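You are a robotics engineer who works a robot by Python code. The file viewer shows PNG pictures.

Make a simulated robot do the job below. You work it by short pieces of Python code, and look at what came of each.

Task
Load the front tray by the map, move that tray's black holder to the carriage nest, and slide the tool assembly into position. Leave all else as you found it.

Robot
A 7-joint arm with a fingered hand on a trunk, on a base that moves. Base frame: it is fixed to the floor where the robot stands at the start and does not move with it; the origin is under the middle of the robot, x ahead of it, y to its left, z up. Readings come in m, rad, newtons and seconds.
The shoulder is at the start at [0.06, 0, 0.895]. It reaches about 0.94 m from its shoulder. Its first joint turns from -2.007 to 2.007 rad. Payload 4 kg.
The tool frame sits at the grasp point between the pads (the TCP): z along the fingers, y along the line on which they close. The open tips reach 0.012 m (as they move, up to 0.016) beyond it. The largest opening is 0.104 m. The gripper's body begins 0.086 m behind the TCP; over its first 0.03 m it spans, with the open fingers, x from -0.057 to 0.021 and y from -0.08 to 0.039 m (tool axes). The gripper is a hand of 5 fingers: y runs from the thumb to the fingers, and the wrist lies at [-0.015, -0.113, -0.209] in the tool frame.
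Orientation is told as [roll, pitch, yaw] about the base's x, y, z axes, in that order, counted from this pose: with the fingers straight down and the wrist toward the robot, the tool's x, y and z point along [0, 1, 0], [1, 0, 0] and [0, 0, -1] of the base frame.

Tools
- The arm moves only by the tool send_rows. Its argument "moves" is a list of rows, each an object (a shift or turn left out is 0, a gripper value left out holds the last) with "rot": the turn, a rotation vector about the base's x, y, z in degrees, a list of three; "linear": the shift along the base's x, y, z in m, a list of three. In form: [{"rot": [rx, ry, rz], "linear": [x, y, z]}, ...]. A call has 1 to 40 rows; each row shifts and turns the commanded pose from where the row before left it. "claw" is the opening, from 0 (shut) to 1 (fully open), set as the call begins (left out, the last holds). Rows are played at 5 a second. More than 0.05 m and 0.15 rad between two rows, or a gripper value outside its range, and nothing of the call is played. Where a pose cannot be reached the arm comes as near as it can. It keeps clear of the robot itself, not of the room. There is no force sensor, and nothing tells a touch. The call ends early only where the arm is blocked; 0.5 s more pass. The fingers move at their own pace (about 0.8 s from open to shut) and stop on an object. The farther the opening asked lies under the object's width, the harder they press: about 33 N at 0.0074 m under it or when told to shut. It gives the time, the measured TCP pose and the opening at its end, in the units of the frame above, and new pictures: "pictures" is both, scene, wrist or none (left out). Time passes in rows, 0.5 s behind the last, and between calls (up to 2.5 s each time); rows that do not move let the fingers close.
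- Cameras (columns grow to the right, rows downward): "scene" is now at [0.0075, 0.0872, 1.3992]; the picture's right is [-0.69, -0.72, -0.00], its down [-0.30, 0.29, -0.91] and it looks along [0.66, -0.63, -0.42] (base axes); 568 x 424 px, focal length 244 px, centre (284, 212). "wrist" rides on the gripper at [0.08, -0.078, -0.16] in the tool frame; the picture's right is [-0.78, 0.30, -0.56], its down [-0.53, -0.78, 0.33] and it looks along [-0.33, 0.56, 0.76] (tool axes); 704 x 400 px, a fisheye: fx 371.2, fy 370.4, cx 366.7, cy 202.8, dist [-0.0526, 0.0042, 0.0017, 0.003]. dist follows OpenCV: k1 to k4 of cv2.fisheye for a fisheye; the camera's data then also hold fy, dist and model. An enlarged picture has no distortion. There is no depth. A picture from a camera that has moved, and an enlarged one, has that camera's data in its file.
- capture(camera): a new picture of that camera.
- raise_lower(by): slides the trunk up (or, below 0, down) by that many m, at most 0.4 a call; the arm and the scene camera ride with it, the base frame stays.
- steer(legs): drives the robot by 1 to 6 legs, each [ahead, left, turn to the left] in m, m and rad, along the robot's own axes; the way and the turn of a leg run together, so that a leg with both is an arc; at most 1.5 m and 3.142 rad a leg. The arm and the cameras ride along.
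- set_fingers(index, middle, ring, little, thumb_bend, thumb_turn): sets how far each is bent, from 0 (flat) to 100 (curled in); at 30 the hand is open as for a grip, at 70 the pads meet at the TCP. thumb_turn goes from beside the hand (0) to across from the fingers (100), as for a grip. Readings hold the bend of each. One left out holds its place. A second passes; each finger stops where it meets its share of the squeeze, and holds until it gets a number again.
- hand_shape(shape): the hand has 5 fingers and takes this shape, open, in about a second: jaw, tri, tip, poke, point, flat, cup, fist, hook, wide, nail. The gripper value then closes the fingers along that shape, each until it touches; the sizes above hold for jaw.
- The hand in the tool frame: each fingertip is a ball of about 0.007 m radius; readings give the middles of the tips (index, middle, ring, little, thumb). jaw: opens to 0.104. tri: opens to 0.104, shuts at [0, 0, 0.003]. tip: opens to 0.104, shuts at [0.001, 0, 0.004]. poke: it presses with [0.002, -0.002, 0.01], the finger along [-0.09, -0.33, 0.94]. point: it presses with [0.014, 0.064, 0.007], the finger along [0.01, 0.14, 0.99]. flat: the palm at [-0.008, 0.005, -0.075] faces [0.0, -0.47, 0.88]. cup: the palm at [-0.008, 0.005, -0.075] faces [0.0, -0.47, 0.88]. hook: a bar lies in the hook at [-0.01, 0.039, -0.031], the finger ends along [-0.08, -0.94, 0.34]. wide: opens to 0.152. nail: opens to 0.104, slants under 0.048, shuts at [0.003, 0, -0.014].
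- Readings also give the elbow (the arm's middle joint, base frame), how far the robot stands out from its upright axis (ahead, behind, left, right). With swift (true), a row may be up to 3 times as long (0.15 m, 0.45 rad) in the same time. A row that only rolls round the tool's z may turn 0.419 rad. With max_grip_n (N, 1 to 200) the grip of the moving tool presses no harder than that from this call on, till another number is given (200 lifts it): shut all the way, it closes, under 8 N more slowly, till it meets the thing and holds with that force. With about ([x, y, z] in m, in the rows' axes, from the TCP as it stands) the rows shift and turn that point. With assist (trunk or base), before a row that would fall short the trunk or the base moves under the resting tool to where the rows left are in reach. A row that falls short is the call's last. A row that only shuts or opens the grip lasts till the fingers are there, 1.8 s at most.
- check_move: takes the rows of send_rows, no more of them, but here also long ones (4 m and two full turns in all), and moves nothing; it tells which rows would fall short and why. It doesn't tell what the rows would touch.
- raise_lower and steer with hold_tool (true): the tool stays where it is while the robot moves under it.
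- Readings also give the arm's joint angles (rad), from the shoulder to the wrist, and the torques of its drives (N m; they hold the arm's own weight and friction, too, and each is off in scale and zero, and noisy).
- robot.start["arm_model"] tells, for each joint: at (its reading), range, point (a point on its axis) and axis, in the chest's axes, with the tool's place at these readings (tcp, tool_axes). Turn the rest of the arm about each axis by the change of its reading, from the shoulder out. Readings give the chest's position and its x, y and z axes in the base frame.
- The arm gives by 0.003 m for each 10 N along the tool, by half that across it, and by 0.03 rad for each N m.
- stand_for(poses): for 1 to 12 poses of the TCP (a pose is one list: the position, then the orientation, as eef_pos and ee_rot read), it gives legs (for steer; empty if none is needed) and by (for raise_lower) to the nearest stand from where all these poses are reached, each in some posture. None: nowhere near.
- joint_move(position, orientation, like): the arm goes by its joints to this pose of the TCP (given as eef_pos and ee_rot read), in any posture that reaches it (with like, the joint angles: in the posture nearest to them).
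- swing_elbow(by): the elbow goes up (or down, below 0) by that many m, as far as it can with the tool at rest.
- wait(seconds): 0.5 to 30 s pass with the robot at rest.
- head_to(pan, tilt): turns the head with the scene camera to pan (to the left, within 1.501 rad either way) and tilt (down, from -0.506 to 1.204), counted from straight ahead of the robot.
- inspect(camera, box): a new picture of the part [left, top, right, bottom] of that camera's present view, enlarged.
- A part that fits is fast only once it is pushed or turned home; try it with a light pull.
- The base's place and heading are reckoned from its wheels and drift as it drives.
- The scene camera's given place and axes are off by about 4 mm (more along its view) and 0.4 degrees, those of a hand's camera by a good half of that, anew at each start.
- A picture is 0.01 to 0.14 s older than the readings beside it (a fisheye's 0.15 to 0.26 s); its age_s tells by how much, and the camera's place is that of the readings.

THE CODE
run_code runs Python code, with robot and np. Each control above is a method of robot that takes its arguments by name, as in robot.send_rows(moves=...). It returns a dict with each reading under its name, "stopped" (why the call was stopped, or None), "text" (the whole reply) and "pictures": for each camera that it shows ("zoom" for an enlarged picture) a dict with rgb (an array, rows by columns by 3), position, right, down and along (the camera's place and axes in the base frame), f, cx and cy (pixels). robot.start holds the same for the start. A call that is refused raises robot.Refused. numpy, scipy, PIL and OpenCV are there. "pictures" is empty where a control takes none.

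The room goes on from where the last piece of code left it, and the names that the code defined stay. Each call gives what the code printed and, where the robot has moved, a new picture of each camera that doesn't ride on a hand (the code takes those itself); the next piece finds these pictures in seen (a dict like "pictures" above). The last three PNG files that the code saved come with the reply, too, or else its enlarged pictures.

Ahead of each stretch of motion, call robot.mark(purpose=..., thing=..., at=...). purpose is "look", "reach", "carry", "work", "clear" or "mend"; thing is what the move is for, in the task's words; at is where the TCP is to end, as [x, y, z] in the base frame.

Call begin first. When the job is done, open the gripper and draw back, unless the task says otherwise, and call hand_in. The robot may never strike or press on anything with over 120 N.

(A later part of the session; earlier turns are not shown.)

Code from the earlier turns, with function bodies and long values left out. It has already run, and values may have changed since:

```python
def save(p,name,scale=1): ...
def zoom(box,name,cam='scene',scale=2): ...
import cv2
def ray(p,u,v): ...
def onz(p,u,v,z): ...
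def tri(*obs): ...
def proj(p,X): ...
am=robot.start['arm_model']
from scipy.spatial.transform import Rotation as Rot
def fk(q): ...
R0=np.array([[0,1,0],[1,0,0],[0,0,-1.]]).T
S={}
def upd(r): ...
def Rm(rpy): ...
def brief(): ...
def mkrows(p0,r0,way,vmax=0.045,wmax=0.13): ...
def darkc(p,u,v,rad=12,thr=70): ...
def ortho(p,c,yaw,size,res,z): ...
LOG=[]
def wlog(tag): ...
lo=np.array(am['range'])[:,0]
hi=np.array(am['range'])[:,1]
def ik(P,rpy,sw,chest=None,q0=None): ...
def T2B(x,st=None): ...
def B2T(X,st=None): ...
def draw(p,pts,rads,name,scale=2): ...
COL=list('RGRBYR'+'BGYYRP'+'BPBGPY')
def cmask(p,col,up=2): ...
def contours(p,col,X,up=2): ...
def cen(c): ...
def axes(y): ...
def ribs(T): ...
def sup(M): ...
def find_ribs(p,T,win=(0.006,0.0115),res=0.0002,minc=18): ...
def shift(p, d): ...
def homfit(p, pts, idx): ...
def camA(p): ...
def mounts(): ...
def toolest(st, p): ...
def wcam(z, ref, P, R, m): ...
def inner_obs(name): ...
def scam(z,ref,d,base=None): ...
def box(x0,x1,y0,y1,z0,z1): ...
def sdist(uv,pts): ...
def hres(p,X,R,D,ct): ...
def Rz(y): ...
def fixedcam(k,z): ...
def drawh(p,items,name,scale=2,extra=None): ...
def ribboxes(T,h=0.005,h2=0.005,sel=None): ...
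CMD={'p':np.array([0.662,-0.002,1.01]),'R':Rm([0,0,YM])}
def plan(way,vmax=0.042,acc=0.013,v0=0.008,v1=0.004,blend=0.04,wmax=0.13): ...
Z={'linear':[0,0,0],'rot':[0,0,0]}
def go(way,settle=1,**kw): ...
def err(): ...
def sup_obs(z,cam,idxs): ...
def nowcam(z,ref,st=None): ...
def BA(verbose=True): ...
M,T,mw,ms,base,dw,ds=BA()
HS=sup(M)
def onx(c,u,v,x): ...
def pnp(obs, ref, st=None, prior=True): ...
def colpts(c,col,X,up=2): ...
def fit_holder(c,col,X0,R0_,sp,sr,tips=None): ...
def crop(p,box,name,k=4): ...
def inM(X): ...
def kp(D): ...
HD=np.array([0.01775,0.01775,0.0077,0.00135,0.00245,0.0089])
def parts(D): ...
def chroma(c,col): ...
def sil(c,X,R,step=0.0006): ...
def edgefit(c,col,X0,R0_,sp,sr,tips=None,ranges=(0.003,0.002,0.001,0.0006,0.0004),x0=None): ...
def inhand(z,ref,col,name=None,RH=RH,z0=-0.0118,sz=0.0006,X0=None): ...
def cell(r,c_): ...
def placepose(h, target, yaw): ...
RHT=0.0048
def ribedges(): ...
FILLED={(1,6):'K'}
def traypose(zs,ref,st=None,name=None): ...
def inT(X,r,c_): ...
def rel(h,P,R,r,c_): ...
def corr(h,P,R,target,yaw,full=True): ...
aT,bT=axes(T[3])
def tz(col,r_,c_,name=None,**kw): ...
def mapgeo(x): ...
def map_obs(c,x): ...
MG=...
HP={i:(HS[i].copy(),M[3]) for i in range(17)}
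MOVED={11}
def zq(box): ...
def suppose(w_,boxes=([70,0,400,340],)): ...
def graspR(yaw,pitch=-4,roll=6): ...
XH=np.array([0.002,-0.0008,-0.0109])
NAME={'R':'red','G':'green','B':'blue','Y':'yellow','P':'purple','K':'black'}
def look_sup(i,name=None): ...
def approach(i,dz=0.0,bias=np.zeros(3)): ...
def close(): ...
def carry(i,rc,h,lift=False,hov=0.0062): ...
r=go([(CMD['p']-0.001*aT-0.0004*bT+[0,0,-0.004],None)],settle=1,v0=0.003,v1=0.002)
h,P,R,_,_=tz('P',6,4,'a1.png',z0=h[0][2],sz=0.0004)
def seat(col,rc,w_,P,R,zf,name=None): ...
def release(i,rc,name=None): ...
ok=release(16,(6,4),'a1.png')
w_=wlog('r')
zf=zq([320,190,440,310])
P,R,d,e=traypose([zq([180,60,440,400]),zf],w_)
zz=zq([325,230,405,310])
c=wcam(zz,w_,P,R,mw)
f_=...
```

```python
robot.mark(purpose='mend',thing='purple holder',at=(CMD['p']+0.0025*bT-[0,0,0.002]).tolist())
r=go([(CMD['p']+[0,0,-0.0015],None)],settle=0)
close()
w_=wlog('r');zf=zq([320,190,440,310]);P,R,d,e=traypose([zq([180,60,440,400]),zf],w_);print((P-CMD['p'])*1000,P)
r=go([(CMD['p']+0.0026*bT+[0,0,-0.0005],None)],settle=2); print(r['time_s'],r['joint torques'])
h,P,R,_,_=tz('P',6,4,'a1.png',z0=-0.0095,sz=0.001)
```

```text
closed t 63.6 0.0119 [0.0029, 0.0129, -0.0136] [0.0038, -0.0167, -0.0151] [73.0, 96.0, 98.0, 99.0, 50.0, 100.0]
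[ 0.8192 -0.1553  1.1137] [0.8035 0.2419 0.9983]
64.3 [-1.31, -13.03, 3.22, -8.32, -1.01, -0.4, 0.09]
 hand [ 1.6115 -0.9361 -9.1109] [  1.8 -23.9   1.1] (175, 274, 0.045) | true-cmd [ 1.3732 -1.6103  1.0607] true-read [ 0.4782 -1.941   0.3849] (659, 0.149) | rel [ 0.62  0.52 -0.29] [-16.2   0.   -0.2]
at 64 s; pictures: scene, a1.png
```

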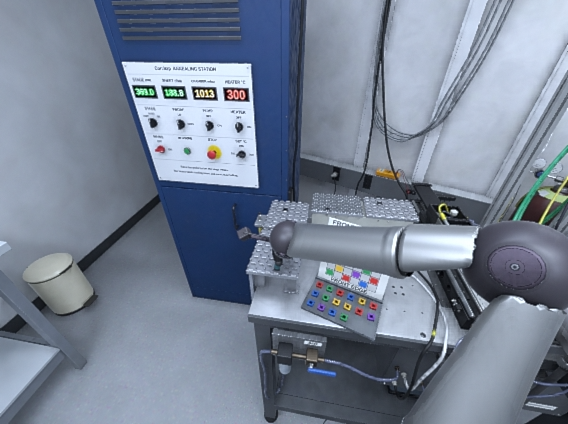

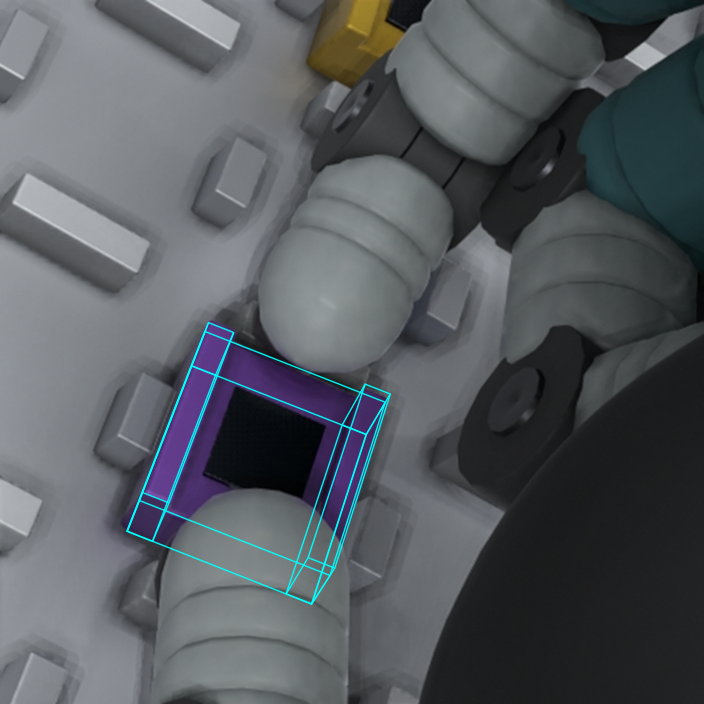

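```python
ok=release(16,(6,4),'a1.png')
if ok:
    approach(15)
    P,R,f_,xh=look_sup(15,'a2.png')
```

```text
released t 65.6 0.0245 true-cmd [1.4527 0.2784 0.86  ] (666, 0.149)
 seat (6, 4) [0.1 1.  0.1] tilt [ 0.6  1.4 -0.1] (183, 271, 0.041)
t 68.7 gap 0.0242 [0.31, -6.02, 1.29, -6.79, -0.78, 0.22, -0.07]
 true-cmd [ 0.196  -0.4365  2.1704] (4, 0.18) | holder moved [-0.0347 -0.3069] 0.2 (218, 271, 0.065) | in tool [ 1.7956 -1.1902 -8.7665] tips [0.0022, 0.0193, -0.0126] [0.0016, -0.0195, -0.0157]
at 69 s; pictures: scene, a1.png, a2.png
```

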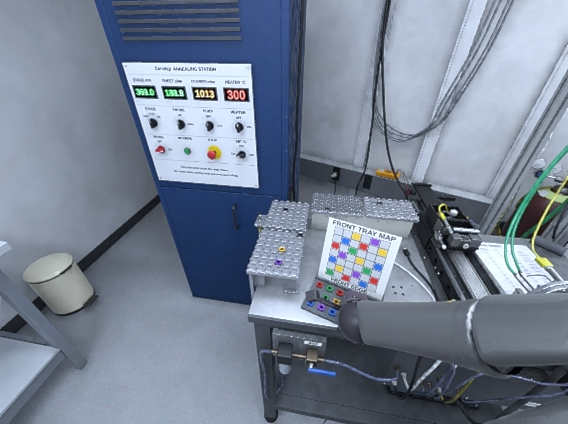

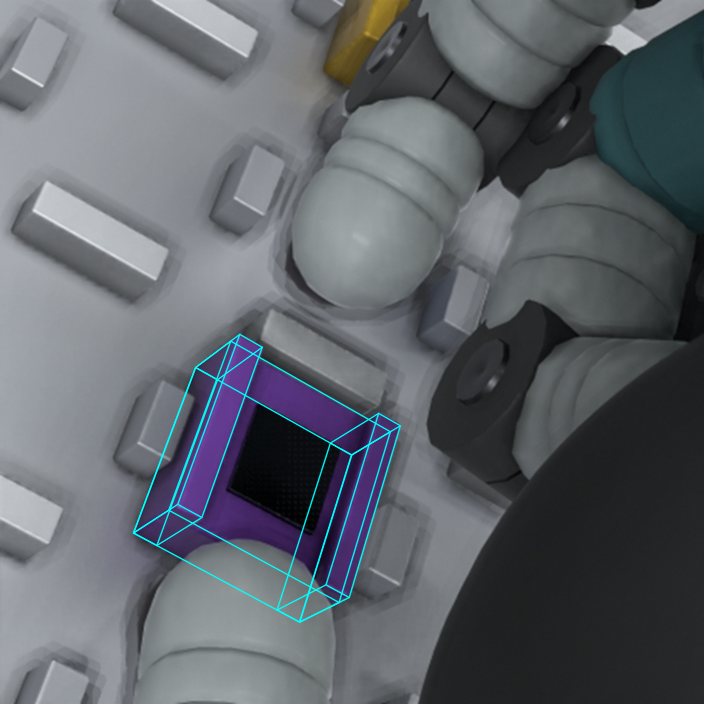

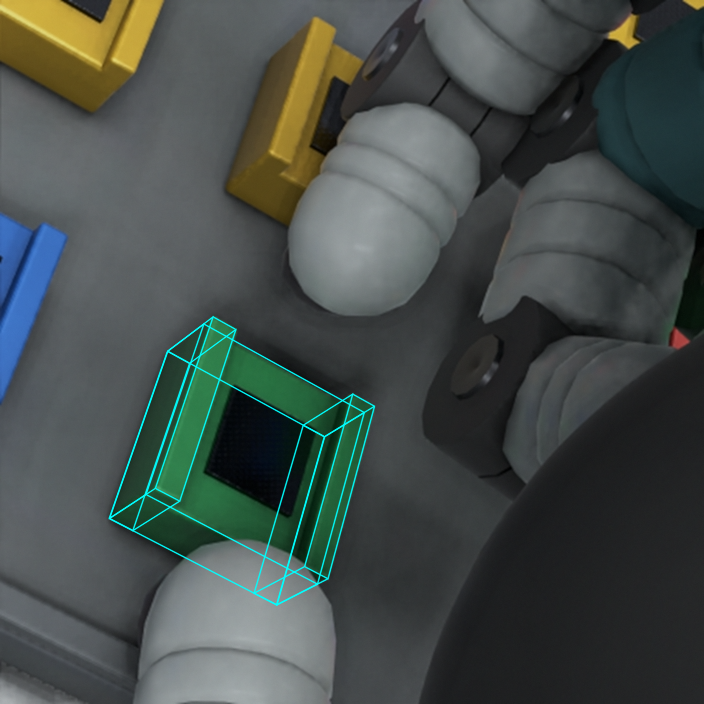

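```python
r=upd(robot.wait(seconds=0.5));print(err())
def suppose(w_,boxes=([40,20,260,240],[200,0,420,220],[330,0,520,150])):
    obs=[]
    for bx in boxes:
        z=zq(bx);c=nowcam(z,w_);o=sup_obs(z,c,[i for i in HP if i not in MOVED]);m=map_obs(c,MG)
        X=[HS[i] for i in o]+[mapgeo(MG)[0][k] for k in m];uv=list(o.values())+list(m.values())
        if X: obs.append((z,np.array(X),np.array(uv)))
    P,R,d,e=pnp(obs,w_);return P,R,([len(o[1]) for o in obs],round(float(e),2))
def sup_obs(z,cam,idxs):
    o={};hd=np.array([0,0,0,0,0,0.0085])
    for i in idxs:
        if (HS[i]-cam['position'])@cam['along']<0.03: continue
        uv=proj(cam,HS[i])
        if not(25<uv[0]<z['rgb'].shape[1]-25 and 25<uv[1]<z['rgb'].shape[0]-25): continue
        c=contours(cam,COL[i],HS[i])[1]
        if c is None: continue
        sq=proj(cam,HS[i]+parts(hd)[1]@Rz(M[3]).T).astype(np.float32)
        ratio=cv2.contourArea(c.astype(np.float32))/cv2.contourArea(sq)
        if 0.85<ratio<1.25: o[i]=cen(c)+(proj(cam,HS[i])-cen(sq))
    return o
P,R,f_,xh=look_sup(15);save(LOG[-1][2],'a1.png',1.6)
```

```text
(array([-0.0001, -0.0012,  0.0004]), array([-0.0016, -0.0017, -0.0002]))
 true-cmd [ 0.0336 -0.3146  1.9582] ([2, 11, 5], 0.54) | holder moved [-0.0162 -0.1979] 0.2 (219, 271, 0.067) | in tool [ 1.8458 -1.0097 -8.965 ] tips [0.0022, 0.0193, -0.0126] [0.0016, -0.0195, -0.0157]
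at 69 s; pictures: scene, a1.png
```

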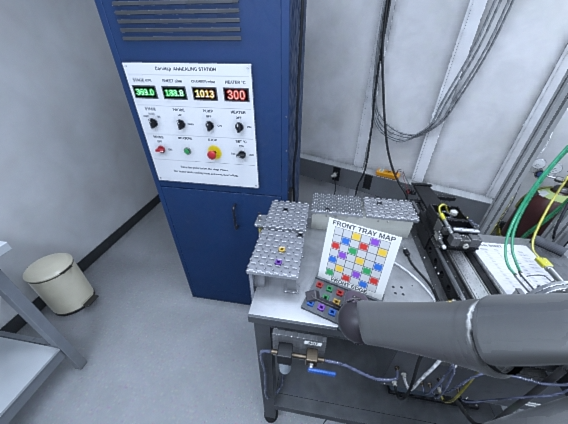

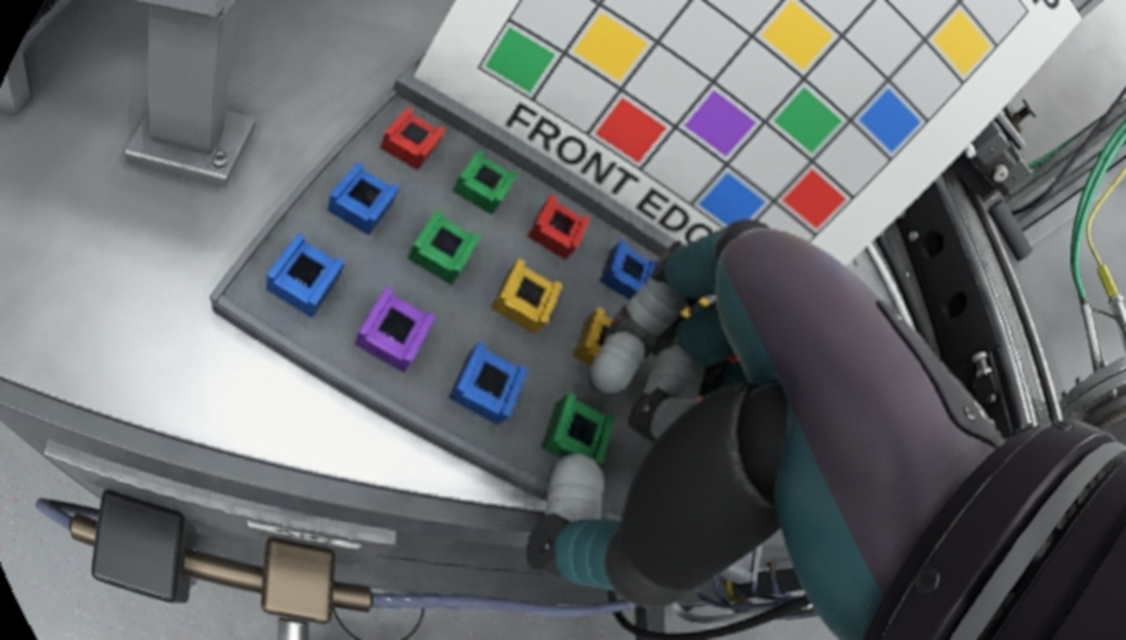

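```python
def pick(i,xh,P,R,f_):
    dP=(f_[0]-R@XH)-P
    if abs(dP[2])>0.0009 or np.linalg.norm(dP[:2])>0.0013:
        go([(CMD['p']+dP*[0.8,0.8,0.9],None)],settle=1); print(' corrected',dP*1000)
    close()
    w_=wlog('c');P,R,e=suppose(w_);xh=(HP[i][0]-P)@R;zf=zq([320,190,440,310]);h=inhand(zf,w_,COL[i],z0=xh[2],sz=0.0004)
    print(' at grip: holder z in tool',round(xh[2]*1000,2),h[0]*1000,np.degrees(h[2]).round(1),h[3])
    # as it will hang after the lift
    return (h[0]+[0.0005,-0.0008,0.0001],Rot.from_rotvec(np.radians([-1.6,-3.0,-0.4])).as_matrix()@h[1])
TB=np.array([0.0019,-0.0002,0.0004])
def carry(i,rc,h,lift=True,hov=0.0062,side=0.0005):
    Pp,Rp=placepose(h,cell(*rc)+[0,0,hov]+side*bT,T[3]);Pp=Pp-TB
    robot.mark(purpose='carry',thing=NAME[COL[i]]+' holder',at=(Pp-[0,0,0.006]).tolist())
    p=CMD['p'];way=[]
    if lift: way.append((p+[0,0,0.025],None,0.012))
    if p[1]<0.1: way+=[([p[0]-0.006,p[1]+0.01,1.0],None,0.05),([0.74,0.165,1.032],graspR(-0.3),0.06)]
    else: way+=[([p[0]-0.008,p[1],1.032],None,0.025)]
    way+=[(Pp+[0,0,0.028],Rp,0.025),(Pp,Rp)]
    r=go(way,settle=3,v0=0.005,v1=0.003,acc=0.008);print('t',r['time_s'],'gap',r['finger_gap'],r['fingertips'][0],r['fingertips'][4],r['bend'])
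    HP.pop(i,None)
h=pick(15,xh,P,R,f_)
carry(15,(5,5),h)
h,P,R,_,_=tz('G',5,5,'a1.png',z0=h[0][2],sz=0.0004)
```

```text
corrected [-0.0445  0.0673 -1.9508]
 closed t 71.1 0.0121 [0.0023, 0.0129, -0.0137] [0.0024, -0.0156, -0.0144] [73.0, 97.0, 99.0, 99.0, 50.0, 100.0]
 at grip: holder z in tool -11.4 [  1.7538  -1.2405 -11.7369] [ 4.2 -4.8  0.2] (180, 271, 0.044)
t 74.8 gap 0.0113 [0.0042, 0.0134, -0.0124] [0.0015, -0.0155, -0.0148] [73.0, 99.0, 100.0, 100.0, 50.0, 100.0]
 hand [  2.521   -1.5618 -11.3912] [  4.8 -13.2  -0. ] (179, 271, 0.026) | true-cmd [0.2011 0.2642 0.895 ] true-read [-0.1411  1.3042  0.0285] (963, 0.152) | rel [-1.43  0.61  6.53] [-5.3  2.3  0. ]
at 75 s; pictures: scene, a1.png
```

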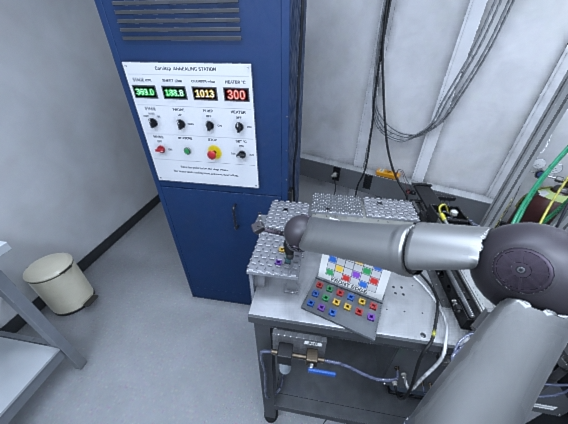

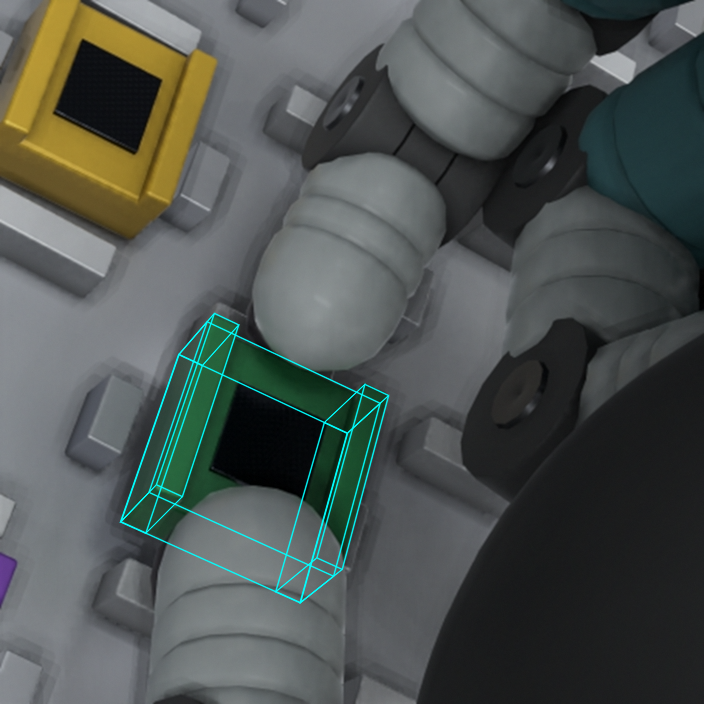

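```python
ZREL=0.9976
def lower(i,rc,h,P,R,side=0.0006,fwd=0.0):
    (a_,b_,z_),E=rel(h,P,R,*rc)
    side=side+0.00006*max(0,-E[0])
    dP=(fwd-a_/1000)*aT*0.8+(side-b_/1000)*bT*0.9;dP[2]=ZREL-P[2]-0.0005
    r=go([(CMD['p']+dP,None)],settle=3,v0=0.003,v1=0.002,acc=0.002)
    h,P,R,_,_=tz(COL[i],*rc,z0=h[0][2],sz=0.0004)
    (a_,b_,z_),E=rel(h,P,R,*rc)
    return h,P,R,(abs(a_)<2.4 and -0.7<b_<1.7 and z_<3.0 and abs(E[0])<10)
h,P,R,ok=lower(15,(5,5),h,P,R)
XH=np.array([0.0007,-0.0008,-0.0109]);TB=np.array([0.0006,0.0,0.0006])
def approach(i,dz=-0.0008,bias=np.zeros(3)):
    X,yaw=HP[i];R=graspR(yaw);G=X-R@XH+bias+[0,0,dz]
    robot.mark(purpose='reach',thing=NAME[COL[i]]+' holder',at=G.tolist())
    p=CMD['p'];way=[]
    if p[2]<1.02: way.append(([p[0]-0.002,p[1],1.028],None,0.015))
    over=np.array([G[0]-0.008,G[1],1.028 if G[1]>0.07 else 0.99])
    if G[1]<0.1: way.append(([0.74,0.165,1.03],graspR(-0.33),0.06))
    way+=[(over,R,0.05 if G[1]<0.1 else 0.025),(G+[0,0,0.02],R,0.01),(G,R)]
    r=go(way,settle=3,claw=0.235,v1=0.003);print('t',r['time_s'],'gap',r['finger_gap'],r['joint torques'])
if ok and release(15,(5,5),'a1.png'):
    approach(14)
    P,R,f_,xh=look_sup(14,'a2.png')
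```

```text
hand [  2.4111  -1.4717 -11.1745] [  4.4 -13.7  -0.1] (130, 271, 0.041) | true-cmd [0.5252 0.2236 0.3777] true-read [0.9519 0.0016 0.4827] (934, 0.147) | rel [0.17 0.77 0.47] [-5.7  1.9  0.1]
 released t 77.5 0.0256 true-cmd [0.6086 0.0727 0.5416] (928, 0.147)
 seat (5, 5) [0.6 0.5 0.1] tilt [ 0.3  1.5 -2.1] (191, 271, 0.043)
t 81.4 gap 0.0256 [-0.44, 9.49, -1.41, -6.55, -0.17, 0.28, -0.04]
 true-cmd [0.5347 1.7089 1.6242] ([6, 6], 0.24) | holder moved [-0.0587 -0.2499] 0.2 (209, 271, 0.07) | in tool [ -1.4497  -0.5614 -10.2677] tips [0.0024, 0.0194, -0.0143] [0.0022, -0.0208, -0.0147]
at 81 s; pictures: scene, a1.png, a2.png
```

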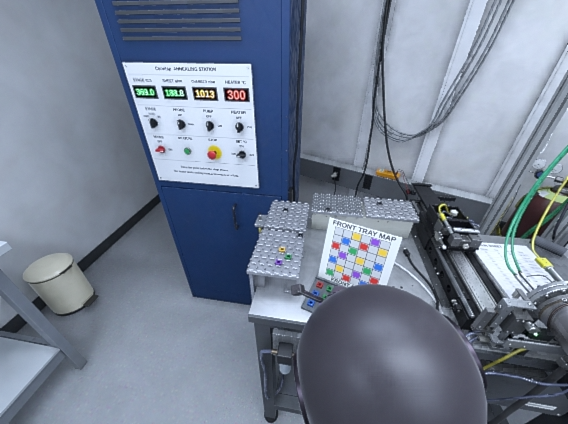

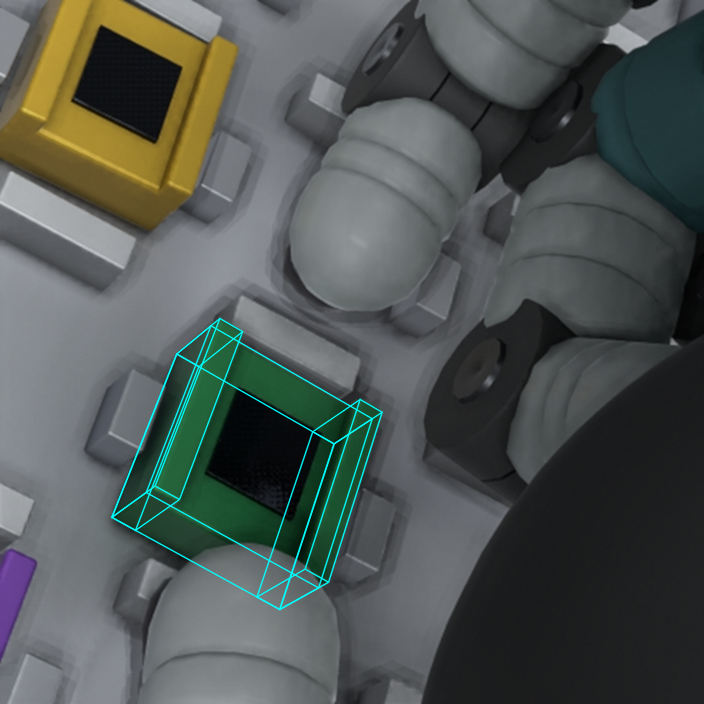

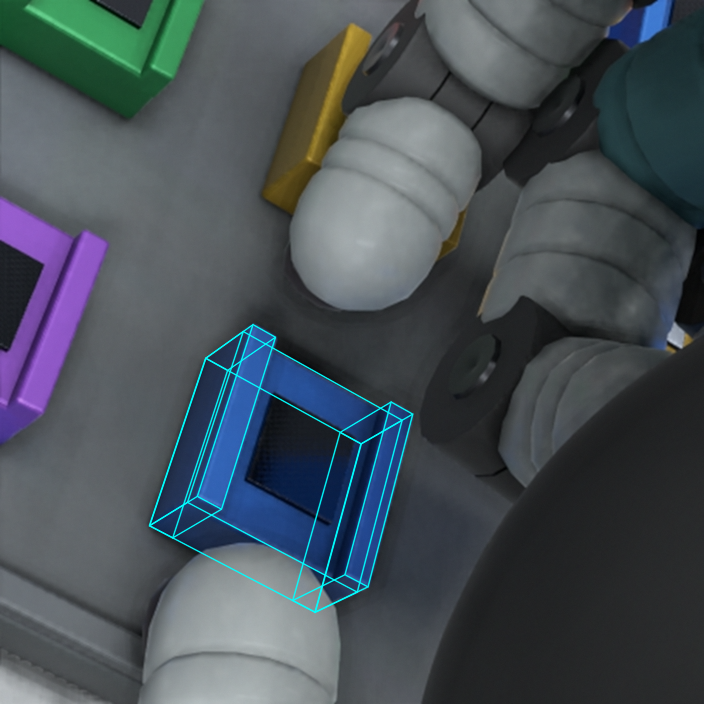

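```python
brief()
for l in LOG[-14:]: print(l[0],l[1]['time_s'],l[1]['eef_pos'],l[1]['joint angles'],l[1]['elbow'],l[1]['chest position'][2])
```

```text
t 81.4 pos [0.7042, 0.0859, 0.907] rot [0.101, -0.07, -0.435] gap 0.0256 q [1.909, -0.312, 2.049, 2.358, -1.518, 0.086, 2.208] elbow [0.3533, 0.1515, 1.3775]
t 59.6 [0.8045, 0.243, 1.0025] [0.518, 0.56, 1.237, 1.829, -1.285, 0.812, 1.457] [0.4795, -0.0457, 1.3417] 1.0431
t 60.2 [0.8044, 0.2415, 0.9996] [0.517, 0.56, 1.232, 1.836, -1.292, 0.805, 1.466] [0.4792, -0.0416, 1.3407] 1.0431
r 61.6 [0.8045, 0.2416, 0.9997] [0.517, 0.56, 1.232, 1.836, -1.292, 0.805, 1.466] [0.4792, -0.0416, 1.3407] 1.0431
r 61.6 [0.8045, 0.2416, 0.9997] [0.517, 0.56, 1.232, 1.836, -1.292, 0.805, 1.466] [0.4792, -0.0416, 1.3407] 1.0431
r 63.6 [0.804, 0.2425, 0.9985] [0.513, 0.559, 1.229, 1.84, -1.295, 0.803, 1.473] [0.4798, -0.0429, 1.3393] 1.0431
t 64.3 [0.8039, 0.245, 0.9974] [0.501, 0.564, 1.222, 1.834, -1.3, 0.806, 1.478] [0.4835, -0.0413, 1.3388] 1.0431
r 65.6 [0.8052, 0.2449, 0.9971] [0.499, 0.564, 1.222, 1.834, -1.3, 0.806, 1.48] [0.4835, -0.0413, 1.3388] 1.0431
s 68.7 [0.6891, 0.053, 0.9067] [1.098, 0.33, 1.309, 2.419, -1.763, 0.583, 2.121] [0.3713, -0.053, 1.3728] 1.0438
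s 69.2 [0.6891, 0.053, 0.9068] [1.098, 0.332, 1.309, 2.419, -1.761, 0.583, 2.119] [0.3713, -0.053, 1.3728] 1.0438
c 71.1 [0.6884, 0.0535, 0.9067] [1.082, 0.346, 1.297, 2.419, -1.777, 0.595, 2.129] [0.3738, -0.0581, 1.3708] 1.0438
t 74.8 [0.8276, 0.2128, 1.0024] [0.539, 0.541, 1.157, 1.808, -1.255, 0.733, 1.4] [0.4756, -0.0441, 1.3401] 1.043
t 76.1 [0.828, 0.2142, 0.9961] [0.525, 0.55, 1.14, 1.81, -1.272, 0.724, 1.417] [0.4746, -0.0414, 1.3431] 1.043
r 77.5 [0.828, 0.2142, 0.9962] [0.525, 0.55, 1.14, 1.81, -1.272, 0.726, 1.417] [0.4746, -0.0414, 1.3431] 1.043
s 81.4 [0.7042, 0.0859, 0.907] [1.909, -0.312, 2.049, 2.358, -1.518, 0.086, 2.208] [0.3533, 0.1515, 1.3775] 1.0441
at 81 s; pictures: none, as the robot has not moved
```

```python
def jac(q):
    R=np.eye(3);t=np.zeros(3);ax=[];pt=[]
    for i in range(7):
        a=np.array(am['axis'][i]);a=a/np.linalg.norm(a);p=np.array(am['point'][i])
        ax.append(R@a);pt.append(R@p+t)
        Ri=Rot.from_rotvec(a*(q[i]-am['at'][i])).as_matrix();t=t+R@(p-Ri@p);R=R@Ri
    P=R@np.array(am['tcp'])+t;ax=np.array(ax);pt=np.array(pt)
    return P,R@np.array(am['tool_axes']).T,np.vstack([np.cross(ax,P-pt).T,ax.T]),pt
def simrows(q,rows,p,R,chest,k=0,qr=None,sub=4,trace=None):
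    q=np.array(q,float);p=np.array(p,float)
    for r_ in rows:
        for _ in range(sub):
            p=p+np.array(r_['linear'])/sub;R=Rot.from_rotvec(np.array(r_['rot'])/sub,degrees=True).as_matrix()@R
            for it in range(2):
                P,Rr,J,pt=jac(q);e=np.r_[p-chest-P,Rot.from_matrix(R@Rr.T).as_rotvec()]
                Ji=J.T@np.linalg.inv(J@J.T+1e-5*np.eye(6));dq=Ji@e
                if k and it==0: dq+=(np.eye(7)-Ji@J)@(qr-q)*k/sub
                q=np.clip(q+dq,lo,hi)
        if trace is not None: trace.append(q.copy())
    return q
def replay(l0,way,**kw):
    sv=dict(CMD);CMD['p']=np.array(l0['eef_pos']);CMD['R']=Rm(l0['ee_rot']);rows,_,_=plan(way,v1=0.003);p,R=CMD['p'],CMD['R'];CMD.update(sv)
    return simrows(l0['joint angles'],rows+[Z]*3,p,R,np.array(l0['chest position']),**kw)
def getl(t): return [l[1] for l in LOG if abs(l[1]['time_s']-t)<0.01][0]
def wayto(l0,l1):
    p=l0['eef_pos'];G=np.array(l1['eef_pos']);R=Rm(l1['ee_rot'])
    return [([p[0]-0.002,p[1],1.028],None,0.015),([0.74,0.165,1.03],graspR(-0.33),0.06),([G[0]-0.008,G[1],1.028 if G[1]>0.07 else 0.99],R,0.05),(G+[0,0,0.02],R,0.01),(G,R)]
for t0,t1 in[(65.6,68.7),(77.5,81.4)]:
    l0,l1=getl(t0),getl(t1);print('seen',l1['joint angles'])
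    print(' pinv',replay(l0,wayto(l0,l1)))
    for k in(0.02,0.08): print(' mid',k,replay(l0,wayto(l0,l1),k=k,qr=(lo+hi)/2),' start',replay(l0,wayto(l0,l1),k=k,qr=np.array(am['at'])))
print([ (l[0],l[1]['time_s'],l[1]['joint angles']) for l in LOG if 50<l[1]['time_s']<57])
```

```text
seen [1.098, 0.33, 1.309, 2.419, -1.763, 0.583, 2.121]
 pinv [ 1.0922  0.335   1.2943  2.4211 -1.7782  0.5807  2.1291]
 mid 0.02 [ 1.8562 -0.3142  1.8588  2.4205 -0.4874 -0.0585  1.0921]  start [ 1.8691 -0.3135  1.8761  2.4204 -0.2652 -0.0534  0.8644]
 mid 0.08 [ 0.4619  0.1294  0.5848  2.4212 -1.7907  0.3434  2.2444]  start [ 1.8618 -0.3142  1.8663  2.4205 -0.3944 -0.0559  0.9968]
seen [1.909, -0.312, 2.049, 2.358, -1.518, 0.086, 2.208]
 pinv [ 1.8186 -0.3142  1.9269  2.36   -0.8935  0.0065  1.61  ]
 mid 0.02 [ 1.8164 -0.3142  1.9237  2.3599 -0.5632  0.005   1.2805]  start [ 1.8153 -0.3142  1.922   2.3598 -0.321   0.0046  1.0387]
 mid 0.08 [ 0.2245  0.1739  0.4731  2.3603 -1.6507  0.4196  2.1956]  start [ 0.5706  0.2281  0.8485  2.3603 -1.6707  0.5064  2.178 ]
[('s', 53.5, [1.365, 0.466, 1.499, 2.461, -1.819, 0.651, 2.021]), ('c', 54.9, [1.363, 0.466, 1.499, 2.461, -1.819, 0.653, 2.021]), ('c', 55.9, [1.501, 0.419, 1.642, 2.445, -1.679, 0.616, 1.902])]
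at 81 s; pictures: none, as the robot has not moved
```

```python
def way_carry(p,Pp,Rp):
    way=[(p+[0,0,0.025],None,0.012)]
    if p[1]<0.1: way+=[([p[0]-0.006,p[1]+0.01,1.0],None,0.05),([0.74,0.165,1.032],graspR(-0.3),0.06)]
    else: way+=[([p[0]-0.008,p[1],1.032],None,0.025)]
    return way+[(Pp+[0,0,0.028],Rp,0.025),(Pp,Rp)]
def way_app(p,G,R):
    way=[([p[0]-0.002,p[1],1.028],None,0.015)]
    if G[1]<0.1: way.append(([0.74,0.165,1.03],graspR(-0.33),0.06))
    return way+[(np.array([G[0]-0.008,G[1],1.028 if G[1]>0.07 else 0.99]),R,0.05 if G[1]<0.1 else 0.025),(G+[0,0,0.02],R,0.01),(G,R)]
def simway(q,p,R,way,chest,trace):
    sv=dict(CMD);CMD['p'],CMD['R']=p,R;rows,end,_=plan(way);CMD.update(sv)
    return simrows(q,rows,p,R,chest,trace=trace,sub=2),end[0],end[1]
def cyc(q,chest,seq,verbose=False):
    p,R=CMD['p'],CMD['R'];tr=[];out=[]
    for n,(i,rc) in enumerate(seq):
        if n: Rg=graspR(M[3]);q,p,R=simway(q,p,R,way_app(p,HS[i]-Rg@XH,Rg),chest,tr)
        qs=q;Rp=graspR(T[3],-3,8);q,p,R=simway(q,p,R,way_carry(p,cell(*rc)+[0,0,-0.005],Rp),chest,tr)
        if verbose: print('  ',i,qs.round(2),q.round(2))
    tr=np.array(tr);return tr
seq=[(14,(4,6)),(13,(4,2)),(12,(7,5)),(11,(1,5)),(10,(6,6)),(9,(1,3)),(7,(3,3)),(6,(2,2))]
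ch=np.array(S['chest position']);q0=np.array(S['joint angles'])
tr=cyc(q0,ch,seq[:4],True);print(tr[:18].round(2))
for dch in([0,0,0],[-0.06,0,0],[0,0,0.12],[0,0,0.22],[-0.05,-0.08,0],[-0.05,-0.08,0.1]):
    for sw in(0.0,0.6,1.0):
        q,E=ik(CMD['p'],S['ee_rot'],sw,chest=ch+dch,q0=[0.9,0.7,1.2,2.2,-1.7,1.0,2.0] if sw else [-0.2,0.4,0,2.3,-1.5,0.4,2.0])
        tr=cyc(q,ch+dch,seq);print(dch,sw,q.round(2),'minJ2 %.2f min|J6| %.2f J4 %.2f-%.2f maxstep %.2f maxJ7 %.2f'%(tr[:,1].min(),np.abs(tr[:,5]).min(),tr[:,3].min(),tr[:,3].max(),np.abs(np.diff(tr,axis=0)).max(),np.abs(tr[:,6]).max()),tr[-1].round(2))
```

```text
14 [ 1.91 -0.31  2.05  2.36 -1.52  0.09  2.21] [ 1.95 -0.31  2.11  1.79  0.78  0.45 -0.21]
   13 [ 1.79 -0.31  1.96  2.3   0.09  0.05  0.72] [ 1.95 -0.31  2.26  1.64  0.45  0.46  0.25]
   12 [ 1.8  -0.31  2.04  2.23 -0.24  0.11  1.12] [ 1.95 -0.27  2.25  1.97 -0.05  0.32  0.6 ]
   11 [ 1.29  0.33  1.18  2.39 -1.93  0.38  2.05] [ 1.95 -0.31  2.01  1.74  0.73  0.58 -0.19]
[[ 1.94 -0.27  2.08  2.35 -1.41  0.12  2.08]
 [ 1.95 -0.13  2.15  2.34 -1.2   0.25  1.8 ]
 [ 1.94  0.03  2.19  2.3  -1.09  0.44  1.63]
 [ 1.89  0.12  2.23  2.22 -0.98  0.58  1.5 ]
 [ 1.84  0.05  2.21  2.12 -0.83  0.56  1.34]
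 [ 1.88 -0.1   2.18  2.01 -0.5   0.47  1.01]
 [ 1.95 -0.22  2.25  1.91 -0.11  0.41  0.61]
 [ 1.95 -0.3   2.24  1.84  0.21  0.41  0.28]
 [ 1.95 -0.31  2.2   1.8   0.49  0.43  0.02]
 [ 1.95 -0.31  2.15  1.8   0.68  0.43 -0.13]
 [ 1.95 -0.31  2.11  1.79  0.78  0.45 -0.21]
 [ 1.95 -0.31  2.08  1.78  0.8   0.48 -0.22]
 [ 1.95 -0.31  2.04  1.76  0.73  0.51 -0.15]
 [ 1.91 -0.31  1.95  1.85  0.55  0.46  0.04]
 [ 1.68 -0.31  1.74  1.96  0.36  0.44  0.25]
 [ 1.4  -0.31  1.48  2.07  0.24  0.44  0.41]
 [ 1.22 -0.31  1.29  2.17  0.19  0.43  0.51]
 [ 1.37 -0.31  1.5   2.23  0.13  0.29  0.61]]
[0, 0, 0] 0.0 [-0.21  0.17  0.01  2.36 -1.66  0.34  2.24] minJ2 -0.12 min|J6| 0.01 J4 1.34-2.39 maxstep 1.60 maxJ7 2.79 [-0.85  0.67 -0.7   1.41  0.37  0.51  0.32]
[0, 0, 0] 0.6 [ 0.98  0.59  1.39  2.36 -1.78  0.89  2.1 ] minJ2 -0.31 min|J6| 0.02 J4 1.49-2.65 maxstep 3.13 maxJ7 3.00 [ 1.95 -0.31  2.11  1.54 -2.27 -0.58  3.  ]
[0, 0, 0] 1.0 [ 1.03  0.96  1.58  2.36 -1.88  1.25  1.99] minJ2 0.61 min|J6| 1.04 J4 1.34-2.39 maxstep 0.16 maxJ7 2.09 [ 0.31  0.96  1.29  1.41 -1.56  1.05  1.35]
[-0.06, 0, 0] 0.0 [-0.17  0.3   0.    2.18 -1.55  0.32  2.08] minJ2 0.05 min|J6| 0.00 J4 1.06-2.21 maxstep 0.43 maxJ7 2.17 [-0.16  0.75  0.36  1.16 -0.73  0.67  0.95]
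[-0.06, 0, 0] 0.6 [ 0.82  0.64  1.2   2.18 -1.76  0.85  2.  ] minJ2 0.31 min|J6| 0.53 J4 1.06-2.21 maxstep 0.22 maxJ7 2.03 [ 0.15  0.95  1.04  1.16 -1.35  0.94  1.16]
[-0.06, 0, 0] 1.0 [ 0.93  0.98  1.47  2.18 -1.89  1.19  1.9 ] minJ2 0.76 min|J6| 1.03 J4 1.06-2.21 maxstep 0.17 maxJ7 1.97 [ 0.22  1.1   1.32  1.16 -1.6   1.09  1.18]
[0, 0, 0.12] 0.0 [-0.22  0.62  0.    2.36 -2.49  0.59  3.14] minJ2 0.21 min|J6| 0.12 J4 1.44-2.43 maxstep 0.39 maxJ7 3.00 [-0.34  0.76  0.09  1.5  -0.97  0.34  1.39]
[0, 0, 0.12] 0.6 [ 0.55  0.85  0.82  2.36 -2.3   0.98  2.57] minJ2 0.34 min|J6| 0.47 J4 1.45-2.43 maxstep 0.21 maxJ7 2.57 [ 0.13  0.94  0.84  1.5  -1.6   0.72  1.61]
[0, 0, 0.12] 1.0 [ 0.8   1.16  1.11  2.36 -2.33  1.25  2.29] minJ2 0.81 min|J6| 0.90 J4 1.45-2.43 maxstep 0.17 maxJ7 2.35 [ 0.28  1.14  1.17  1.5  -1.82  0.95  1.57]
[0, 0, 0.22] 0.0 [-0.22  1.    0.    2.24 -2.66  0.81  3.36] minJ2 0.59 min|J6| 0.34 J4 1.44-2.40 maxstep 0.21 maxJ7 3.00 [-0.17  0.99  0.33  1.49 -1.69  0.41  1.97]
[0, 0, 0.22] 0.6 [ 0.37  1.16  0.55  2.24 -2.58  1.09  2.79] minJ2 0.71 min|J6| 0.49 J4 1.44-2.40 maxstep 0.17 maxJ7 2.78 [ 0.    1.07  0.61  1.49 -1.82  0.58  1.9 ]
[0, 0, 0.22] 1.0 [ 0.66  1.39  0.82  2.24 -2.63  1.27  2.45] minJ2 1.04 min|J6| 0.78 J4 1.44-2.40 maxstep 0.15 maxJ7 2.48 [ 0.23  1.3   1.04  1.49 -2.04  0.87  1.74]
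[-0.05, -0.08, 0] 0.0 [-0.42  0.33  0.    2.13 -1.37  0.47  2.09] minJ2 0.03 min|J6| 0.23 J4 0.95-2.25 maxstep 0.31 maxJ7 2.18 [-0.39  0.81  0.21  1.03 -0.66  0.74  1.01]
[-0.05, -0.08, 0] 0.6 [ 0.54  0.65  1.17  2.13 -1.69  0.99  2.12] minJ2 0.34 min|J6| 0.70 J4 0.95-2.25 maxstep 0.19 maxJ7 2.12 [-0.03  1.02  1.06  1.03 -1.43  1.04  1.23]
[-0.05, -0.08, 0] 1.0 [ 0.66  0.99  1.45  2.13 -1.85  1.34  2.05] minJ2 0.81 min|J6| 1.15 J4 0.95-2.25 maxstep 0.18 maxJ7 2.07 [ 0.02  1.15  1.33  1.03 -1.68  1.18  1.24]
[-0.05, -0.08, 0.1] 0.0 [-0.42  0.62  0.    2.14 -1.95  0.5   2.75] minJ2 0.29 min|J6| 0.01 J4 1.06-2.28 maxstep 0.87 maxJ7 3.00 [-0.49  0.92 -0.    1.12 -0.6   0.51  1.09]
[-0.05, -0.08, 0.1] 0.6 [ 0.3   0.85  0.85  2.14 -2.01  0.98  2.44] minJ2 0.46 min|J6| 0.65 J4 1.06-2.28 maxstep 0.20 maxJ7 2.42 [-0.06  1.1   0.91  1.12 -1.52  0.88  1.41]
[-0.05, -0.08, 0.1] 1.0 [ 0.52  1.15  1.16  2.14 -2.13  1.29  2.25] minJ2 0.91 min|J6| 1.00 J4 1.06-2.28 maxstep 0.17 maxJ7 2.26 [ 0.04  1.26  1.23  1.12 -1.79  1.05  1.39]
at 81 s; pictures: none, as the robot has not moved
```

```python
h=pick(14,xh,P,R,f_)
Pp,Rp=placepose(h,cell(4,6)+[0,0,0.0062]+0.0005*bT,T[3]);Pp=Pp-TB
robot.mark(purpose='carry',thing='blue holder',at=(Pp-[0,0,0.006]).tolist())
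r=go([(CMD['p']+[0,0,0.025],None,0.012),([0.70,0.09,1.03],None)],settle=0,v0=0.005,v1=0.012,acc=0.008);brief()
qn=np.array(S['joint angles']);Pv=np.array([0.80,0.20,1.05]);rv=Rot.from_matrix(Rp@R0.T).as_euler('xyz')
qv,E=ik(Pv,rv,1.0,q0=[0.6,0.9,1.5,1.8,-1.6,1.3,1.6]);print(qv,E)
for t in np.linspace(0,1,9):
    p,Rr,pts=fk(qn+(qv-qn)*t);print('  ',p+ch,Rot.from_matrix(Rr@R0.T).as_euler('xyz'),pts[3]+ch)
```

```text
corrected [-0.613  -2.0052 -0.8255]
 closed t 83.5 0.0122 [0.0027, 0.0134, -0.0128] [0.0025, -0.0163, -0.015] [73.0, 96.0, 98.0, 99.0, 50.0, 100.0]
 at grip: holder z in tool -11.15 [  1.1857  -1.1697 -11.6263] [ 3.5 -5.1 -0. ] (172, 271, 0.06)
t 86.3 pos [0.7009, 0.0914, 1.0282] rot [0.1, -0.069, -0.437] gap 0.0119 q [1.653, 0.361, 2.105, 2.203, -1.131, 0.845, 1.541] elbow [0.3083, -0.0757, 1.371]
[ 0.7764  0.8365  1.6962  1.819  -1.4596  1.1641  1.3919] [ 0.505  -0.1335  1.2773]
   [0.6988 0.0925 1.0308] [ 0.1014 -0.0702 -0.4347] [ 0.3085 -0.0732  1.3717]
   [0.7124 0.1051 1.0479] [ 0.1249 -0.0879 -0.3869] [ 0.3226 -0.0928  1.3638]
   [0.7255 0.1171 1.0616] [ 0.1447 -0.099  -0.3437] [ 0.3408 -0.1101  1.3547]
   [0.7384 0.1289 1.0713] [ 0.1601 -0.1033 -0.3039] [ 0.3626 -0.1243  1.3446]
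   [0.7514 0.1409 1.0767] [ 0.1702 -0.1008 -0.2666] [ 0.3875 -0.1349  1.3334]
   [0.7642 0.1537 1.0775] [ 0.1741 -0.092  -0.231 ] [ 0.4149 -0.1413  1.3212]
   [0.7768 0.1679 1.0735] [ 0.1712 -0.0773 -0.1963] [ 0.444  -0.1431  1.308 ]
   [0.7886 0.1837 1.0648] [ 0.1607 -0.0575 -0.1619] [ 0.474  -0.1401  1.2939]
   [0.7991 0.2015 1.0515] [ 0.1421 -0.0333 -0.1273] [ 0.5041 -0.132   1.2788]
at 86 s; pictures: scene, 265_zoom.png, 266_zoom.png, 267_zoom.png
```

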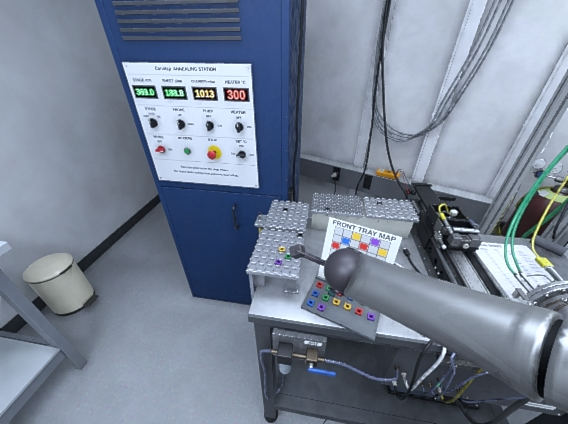

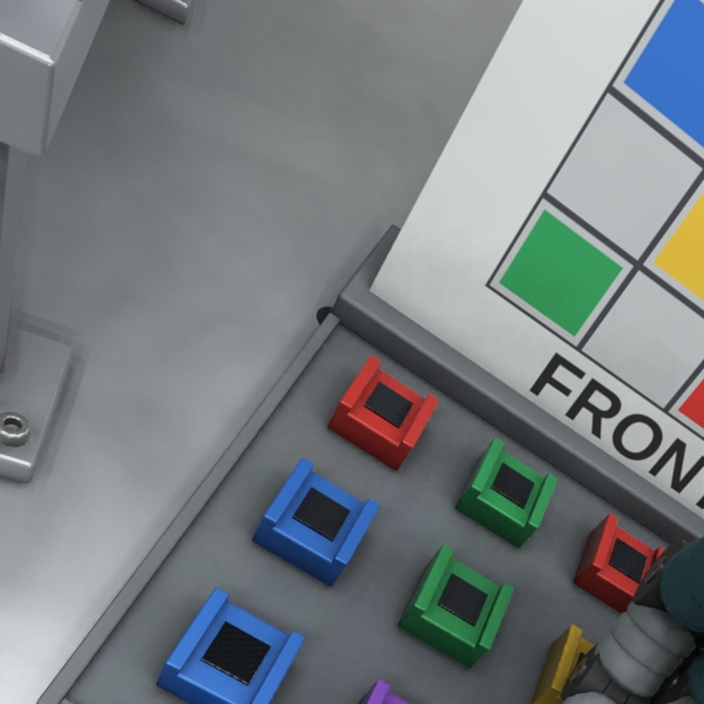

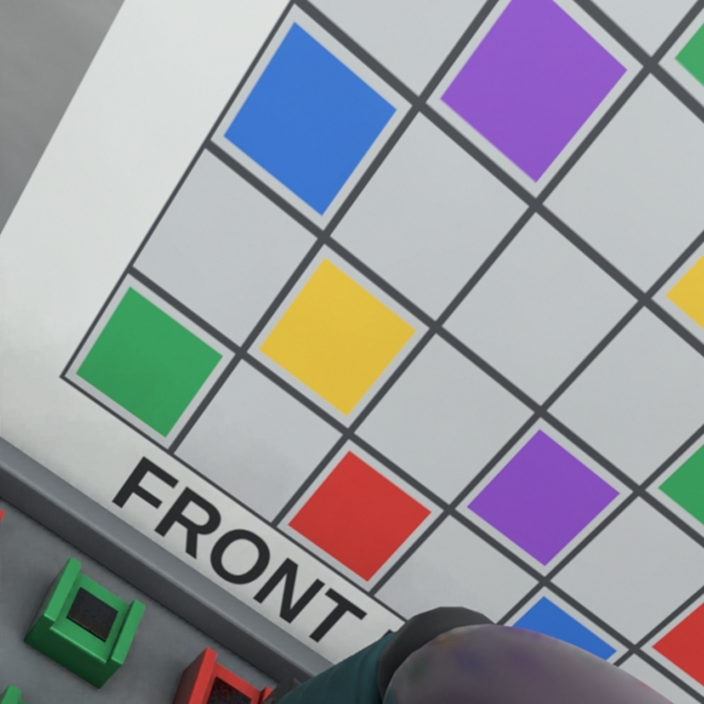

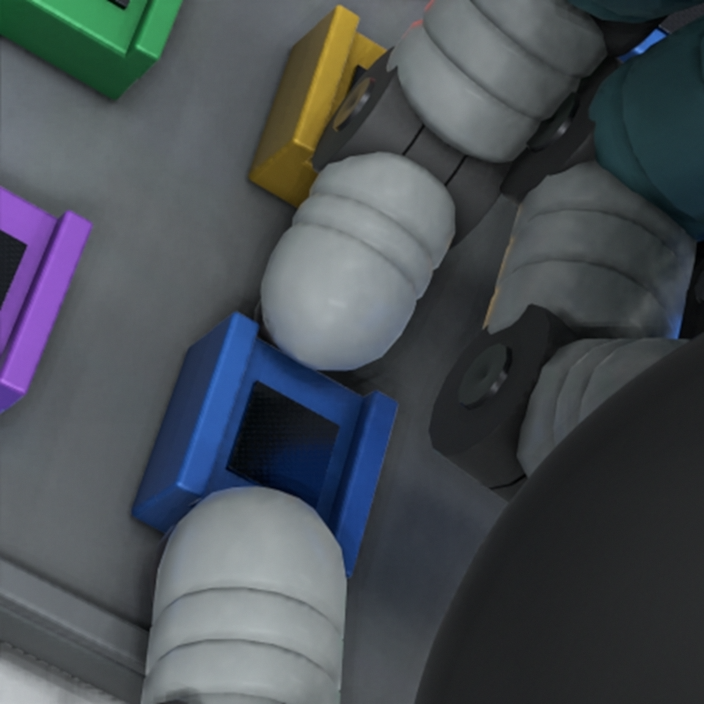

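```python
w_=wlog('c');zf=zq([320,190,440,310]);h=inhand(zf,w_,'B',z0=h[0][2],sz=0.0004);print(h[0]*1000,np.degrees(h[2]),h[3])
def placepose(h,target,yaw,maxroll=None):
    R=Rz(yaw)@h[1].T; mid=h[0]+h[1]@np.array([0,0,-0.0045])
    if maxroll is not None:
        e=Rot.from_matrix(Rz(-yaw)@R@R0.T).as_euler('xyz');e[0]=min(e[0],np.radians(maxroll));R=Rz(yaw)@Rm(e)
    return np.array(target)-R@mid,R
Pp,Rp=placepose(h,cell(4,6)+[0,0,0.0062]+0.0005*bT,T[3],6);Pp=Pp-TB
Pv=np.array([0.815,0.2,1.045]);rv=Rot.from_matrix(Rp@R0.T).as_euler('xyz')
qv,E=ik(Pv,rv,1.05,q0=[0.6,0.9,1.5,1.8,-1.6,1.3,1.6])
upd(robot.joint_move(position=Pv.tolist(),orientation=rv.tolist(),like=qv.tolist()));CMD['p'],CMD['R']=Pv,Rp;brief()
r=go([(Pp+[0,0,0.022],Rp,0.02),(Pp,Rp)],settle=3,v1=0.003,acc=0.008);HP.pop(14);brief()
h,P,R,_,_=tz('B',4,6,'a1.png',z0=h[0][2],sz=0.0004)
```

```text
[  1.7855  -1.4662 -11.4095] [ 2.5039 -9.1108  0.0651] (134, 271, 0.041)
t 89.6 pos [0.8165, 0.2002, 1.0439] rot [0.104, -0.048, -0.124] gap 0.0118 q [0.728, 0.82, 1.628, 1.787, -1.478, 1.15, 1.375] elbow [0.5084, -0.1208, 1.2829]
t 91.4 pos [0.8528, 0.1849, 1.0007] rot [0.104, -0.045, -0.124] gap 0.0118 q [0.675, 0.904, 1.499, 1.742, -1.573, 1.075, 1.363] elbow [0.5347, -0.1238, 1.2597]
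 hand [  1.8655  -1.475  -11.4453] [  2.4 -11.6   0.5] (182, 271, 0.028) | true-cmd [ 0.8335 -0.3232 -0.3323] true-read [0.2958 1.0271 0.5694] (924, 0.147) | rel [0.26 0.11 5.32] [-5.7 -0.1 -0.7]
at 91 s; pictures: scene, a1.png
```

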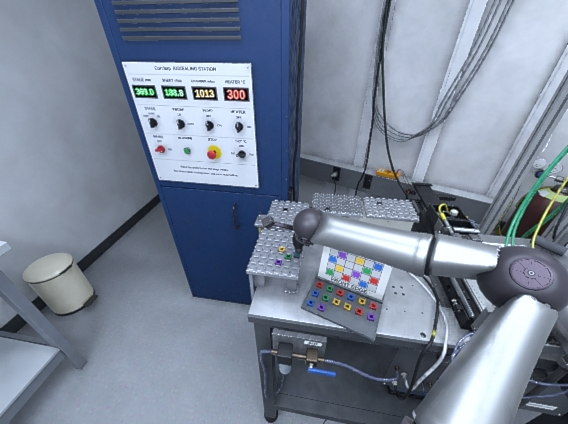

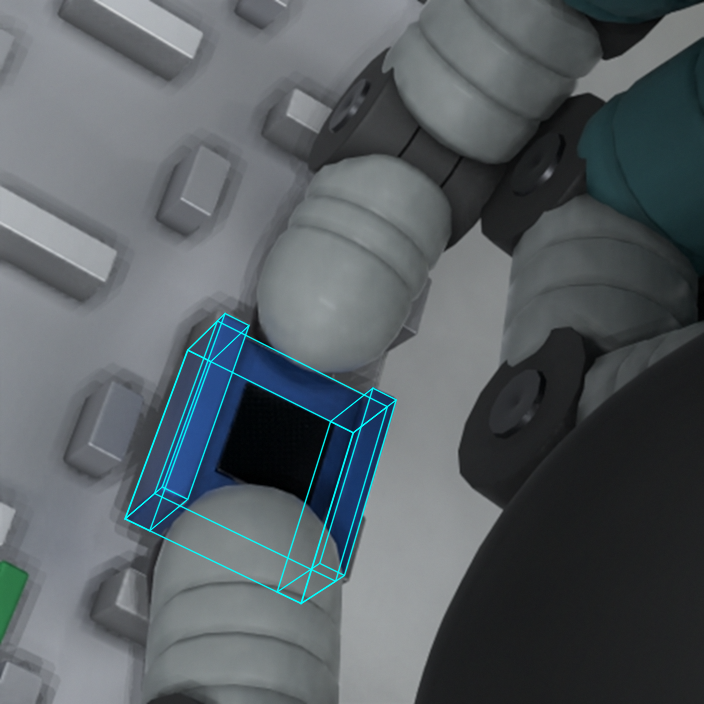

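```python
h,P,R,ok=lower(14,(4,6),h,P,R)
if ok and release(14,(4,6),'a1.png'):
    approach(13);brief()
    P,R,f_,xh=look_sup(13,'a2.png')
```

```text
hand [  1.8725  -1.4787 -11.4597] [  2.3 -11.9   0.5] (165, 271, 0.034) | true-cmd [ 0.9666 -0.4776 -0.0146] true-read [ 0.3122 -0.459   1.5177] (917, 0.147) | rel [0.2  0.7  1.49] [-6.  -0.2 -0.7]
 released t 93.9 0.0244 true-cmd [ 1.0169 -0.4895  0.2011] (910, 0.142)
 seat (4, 6) [ 0.1 -0.2  0.2] tilt [ 0.7  0.9 -0.4] (194, 271, 0.04)
t 96.8 gap 0.0243 [0.58, -12.75, 3.36, -5.78, -1.18, 0.17, 0.02]
t 96.8 pos [0.7174, 0.1141, 0.9055] rot [0.106, -0.066, -0.439] gap 0.0243 q [0.871, 0.756, 1.44, 2.3, -1.785, 1.093, 2.089] elbow [0.4747, -0.1376, 1.2983]
 true-cmd [-0.8783 -0.3525  0.9678] ([3, 4], 0.14) | holder moved [-0.1352 -0.3157] 0.3 (225, 271, 0.068) | in tool [  1.0204  -0.193  -10.6515] tips [0.0016, 0.0186, -0.0146] [0.0026, -0.0195, -0.0148]
at 97 s; pictures: scene, a1.png, a2.png
```

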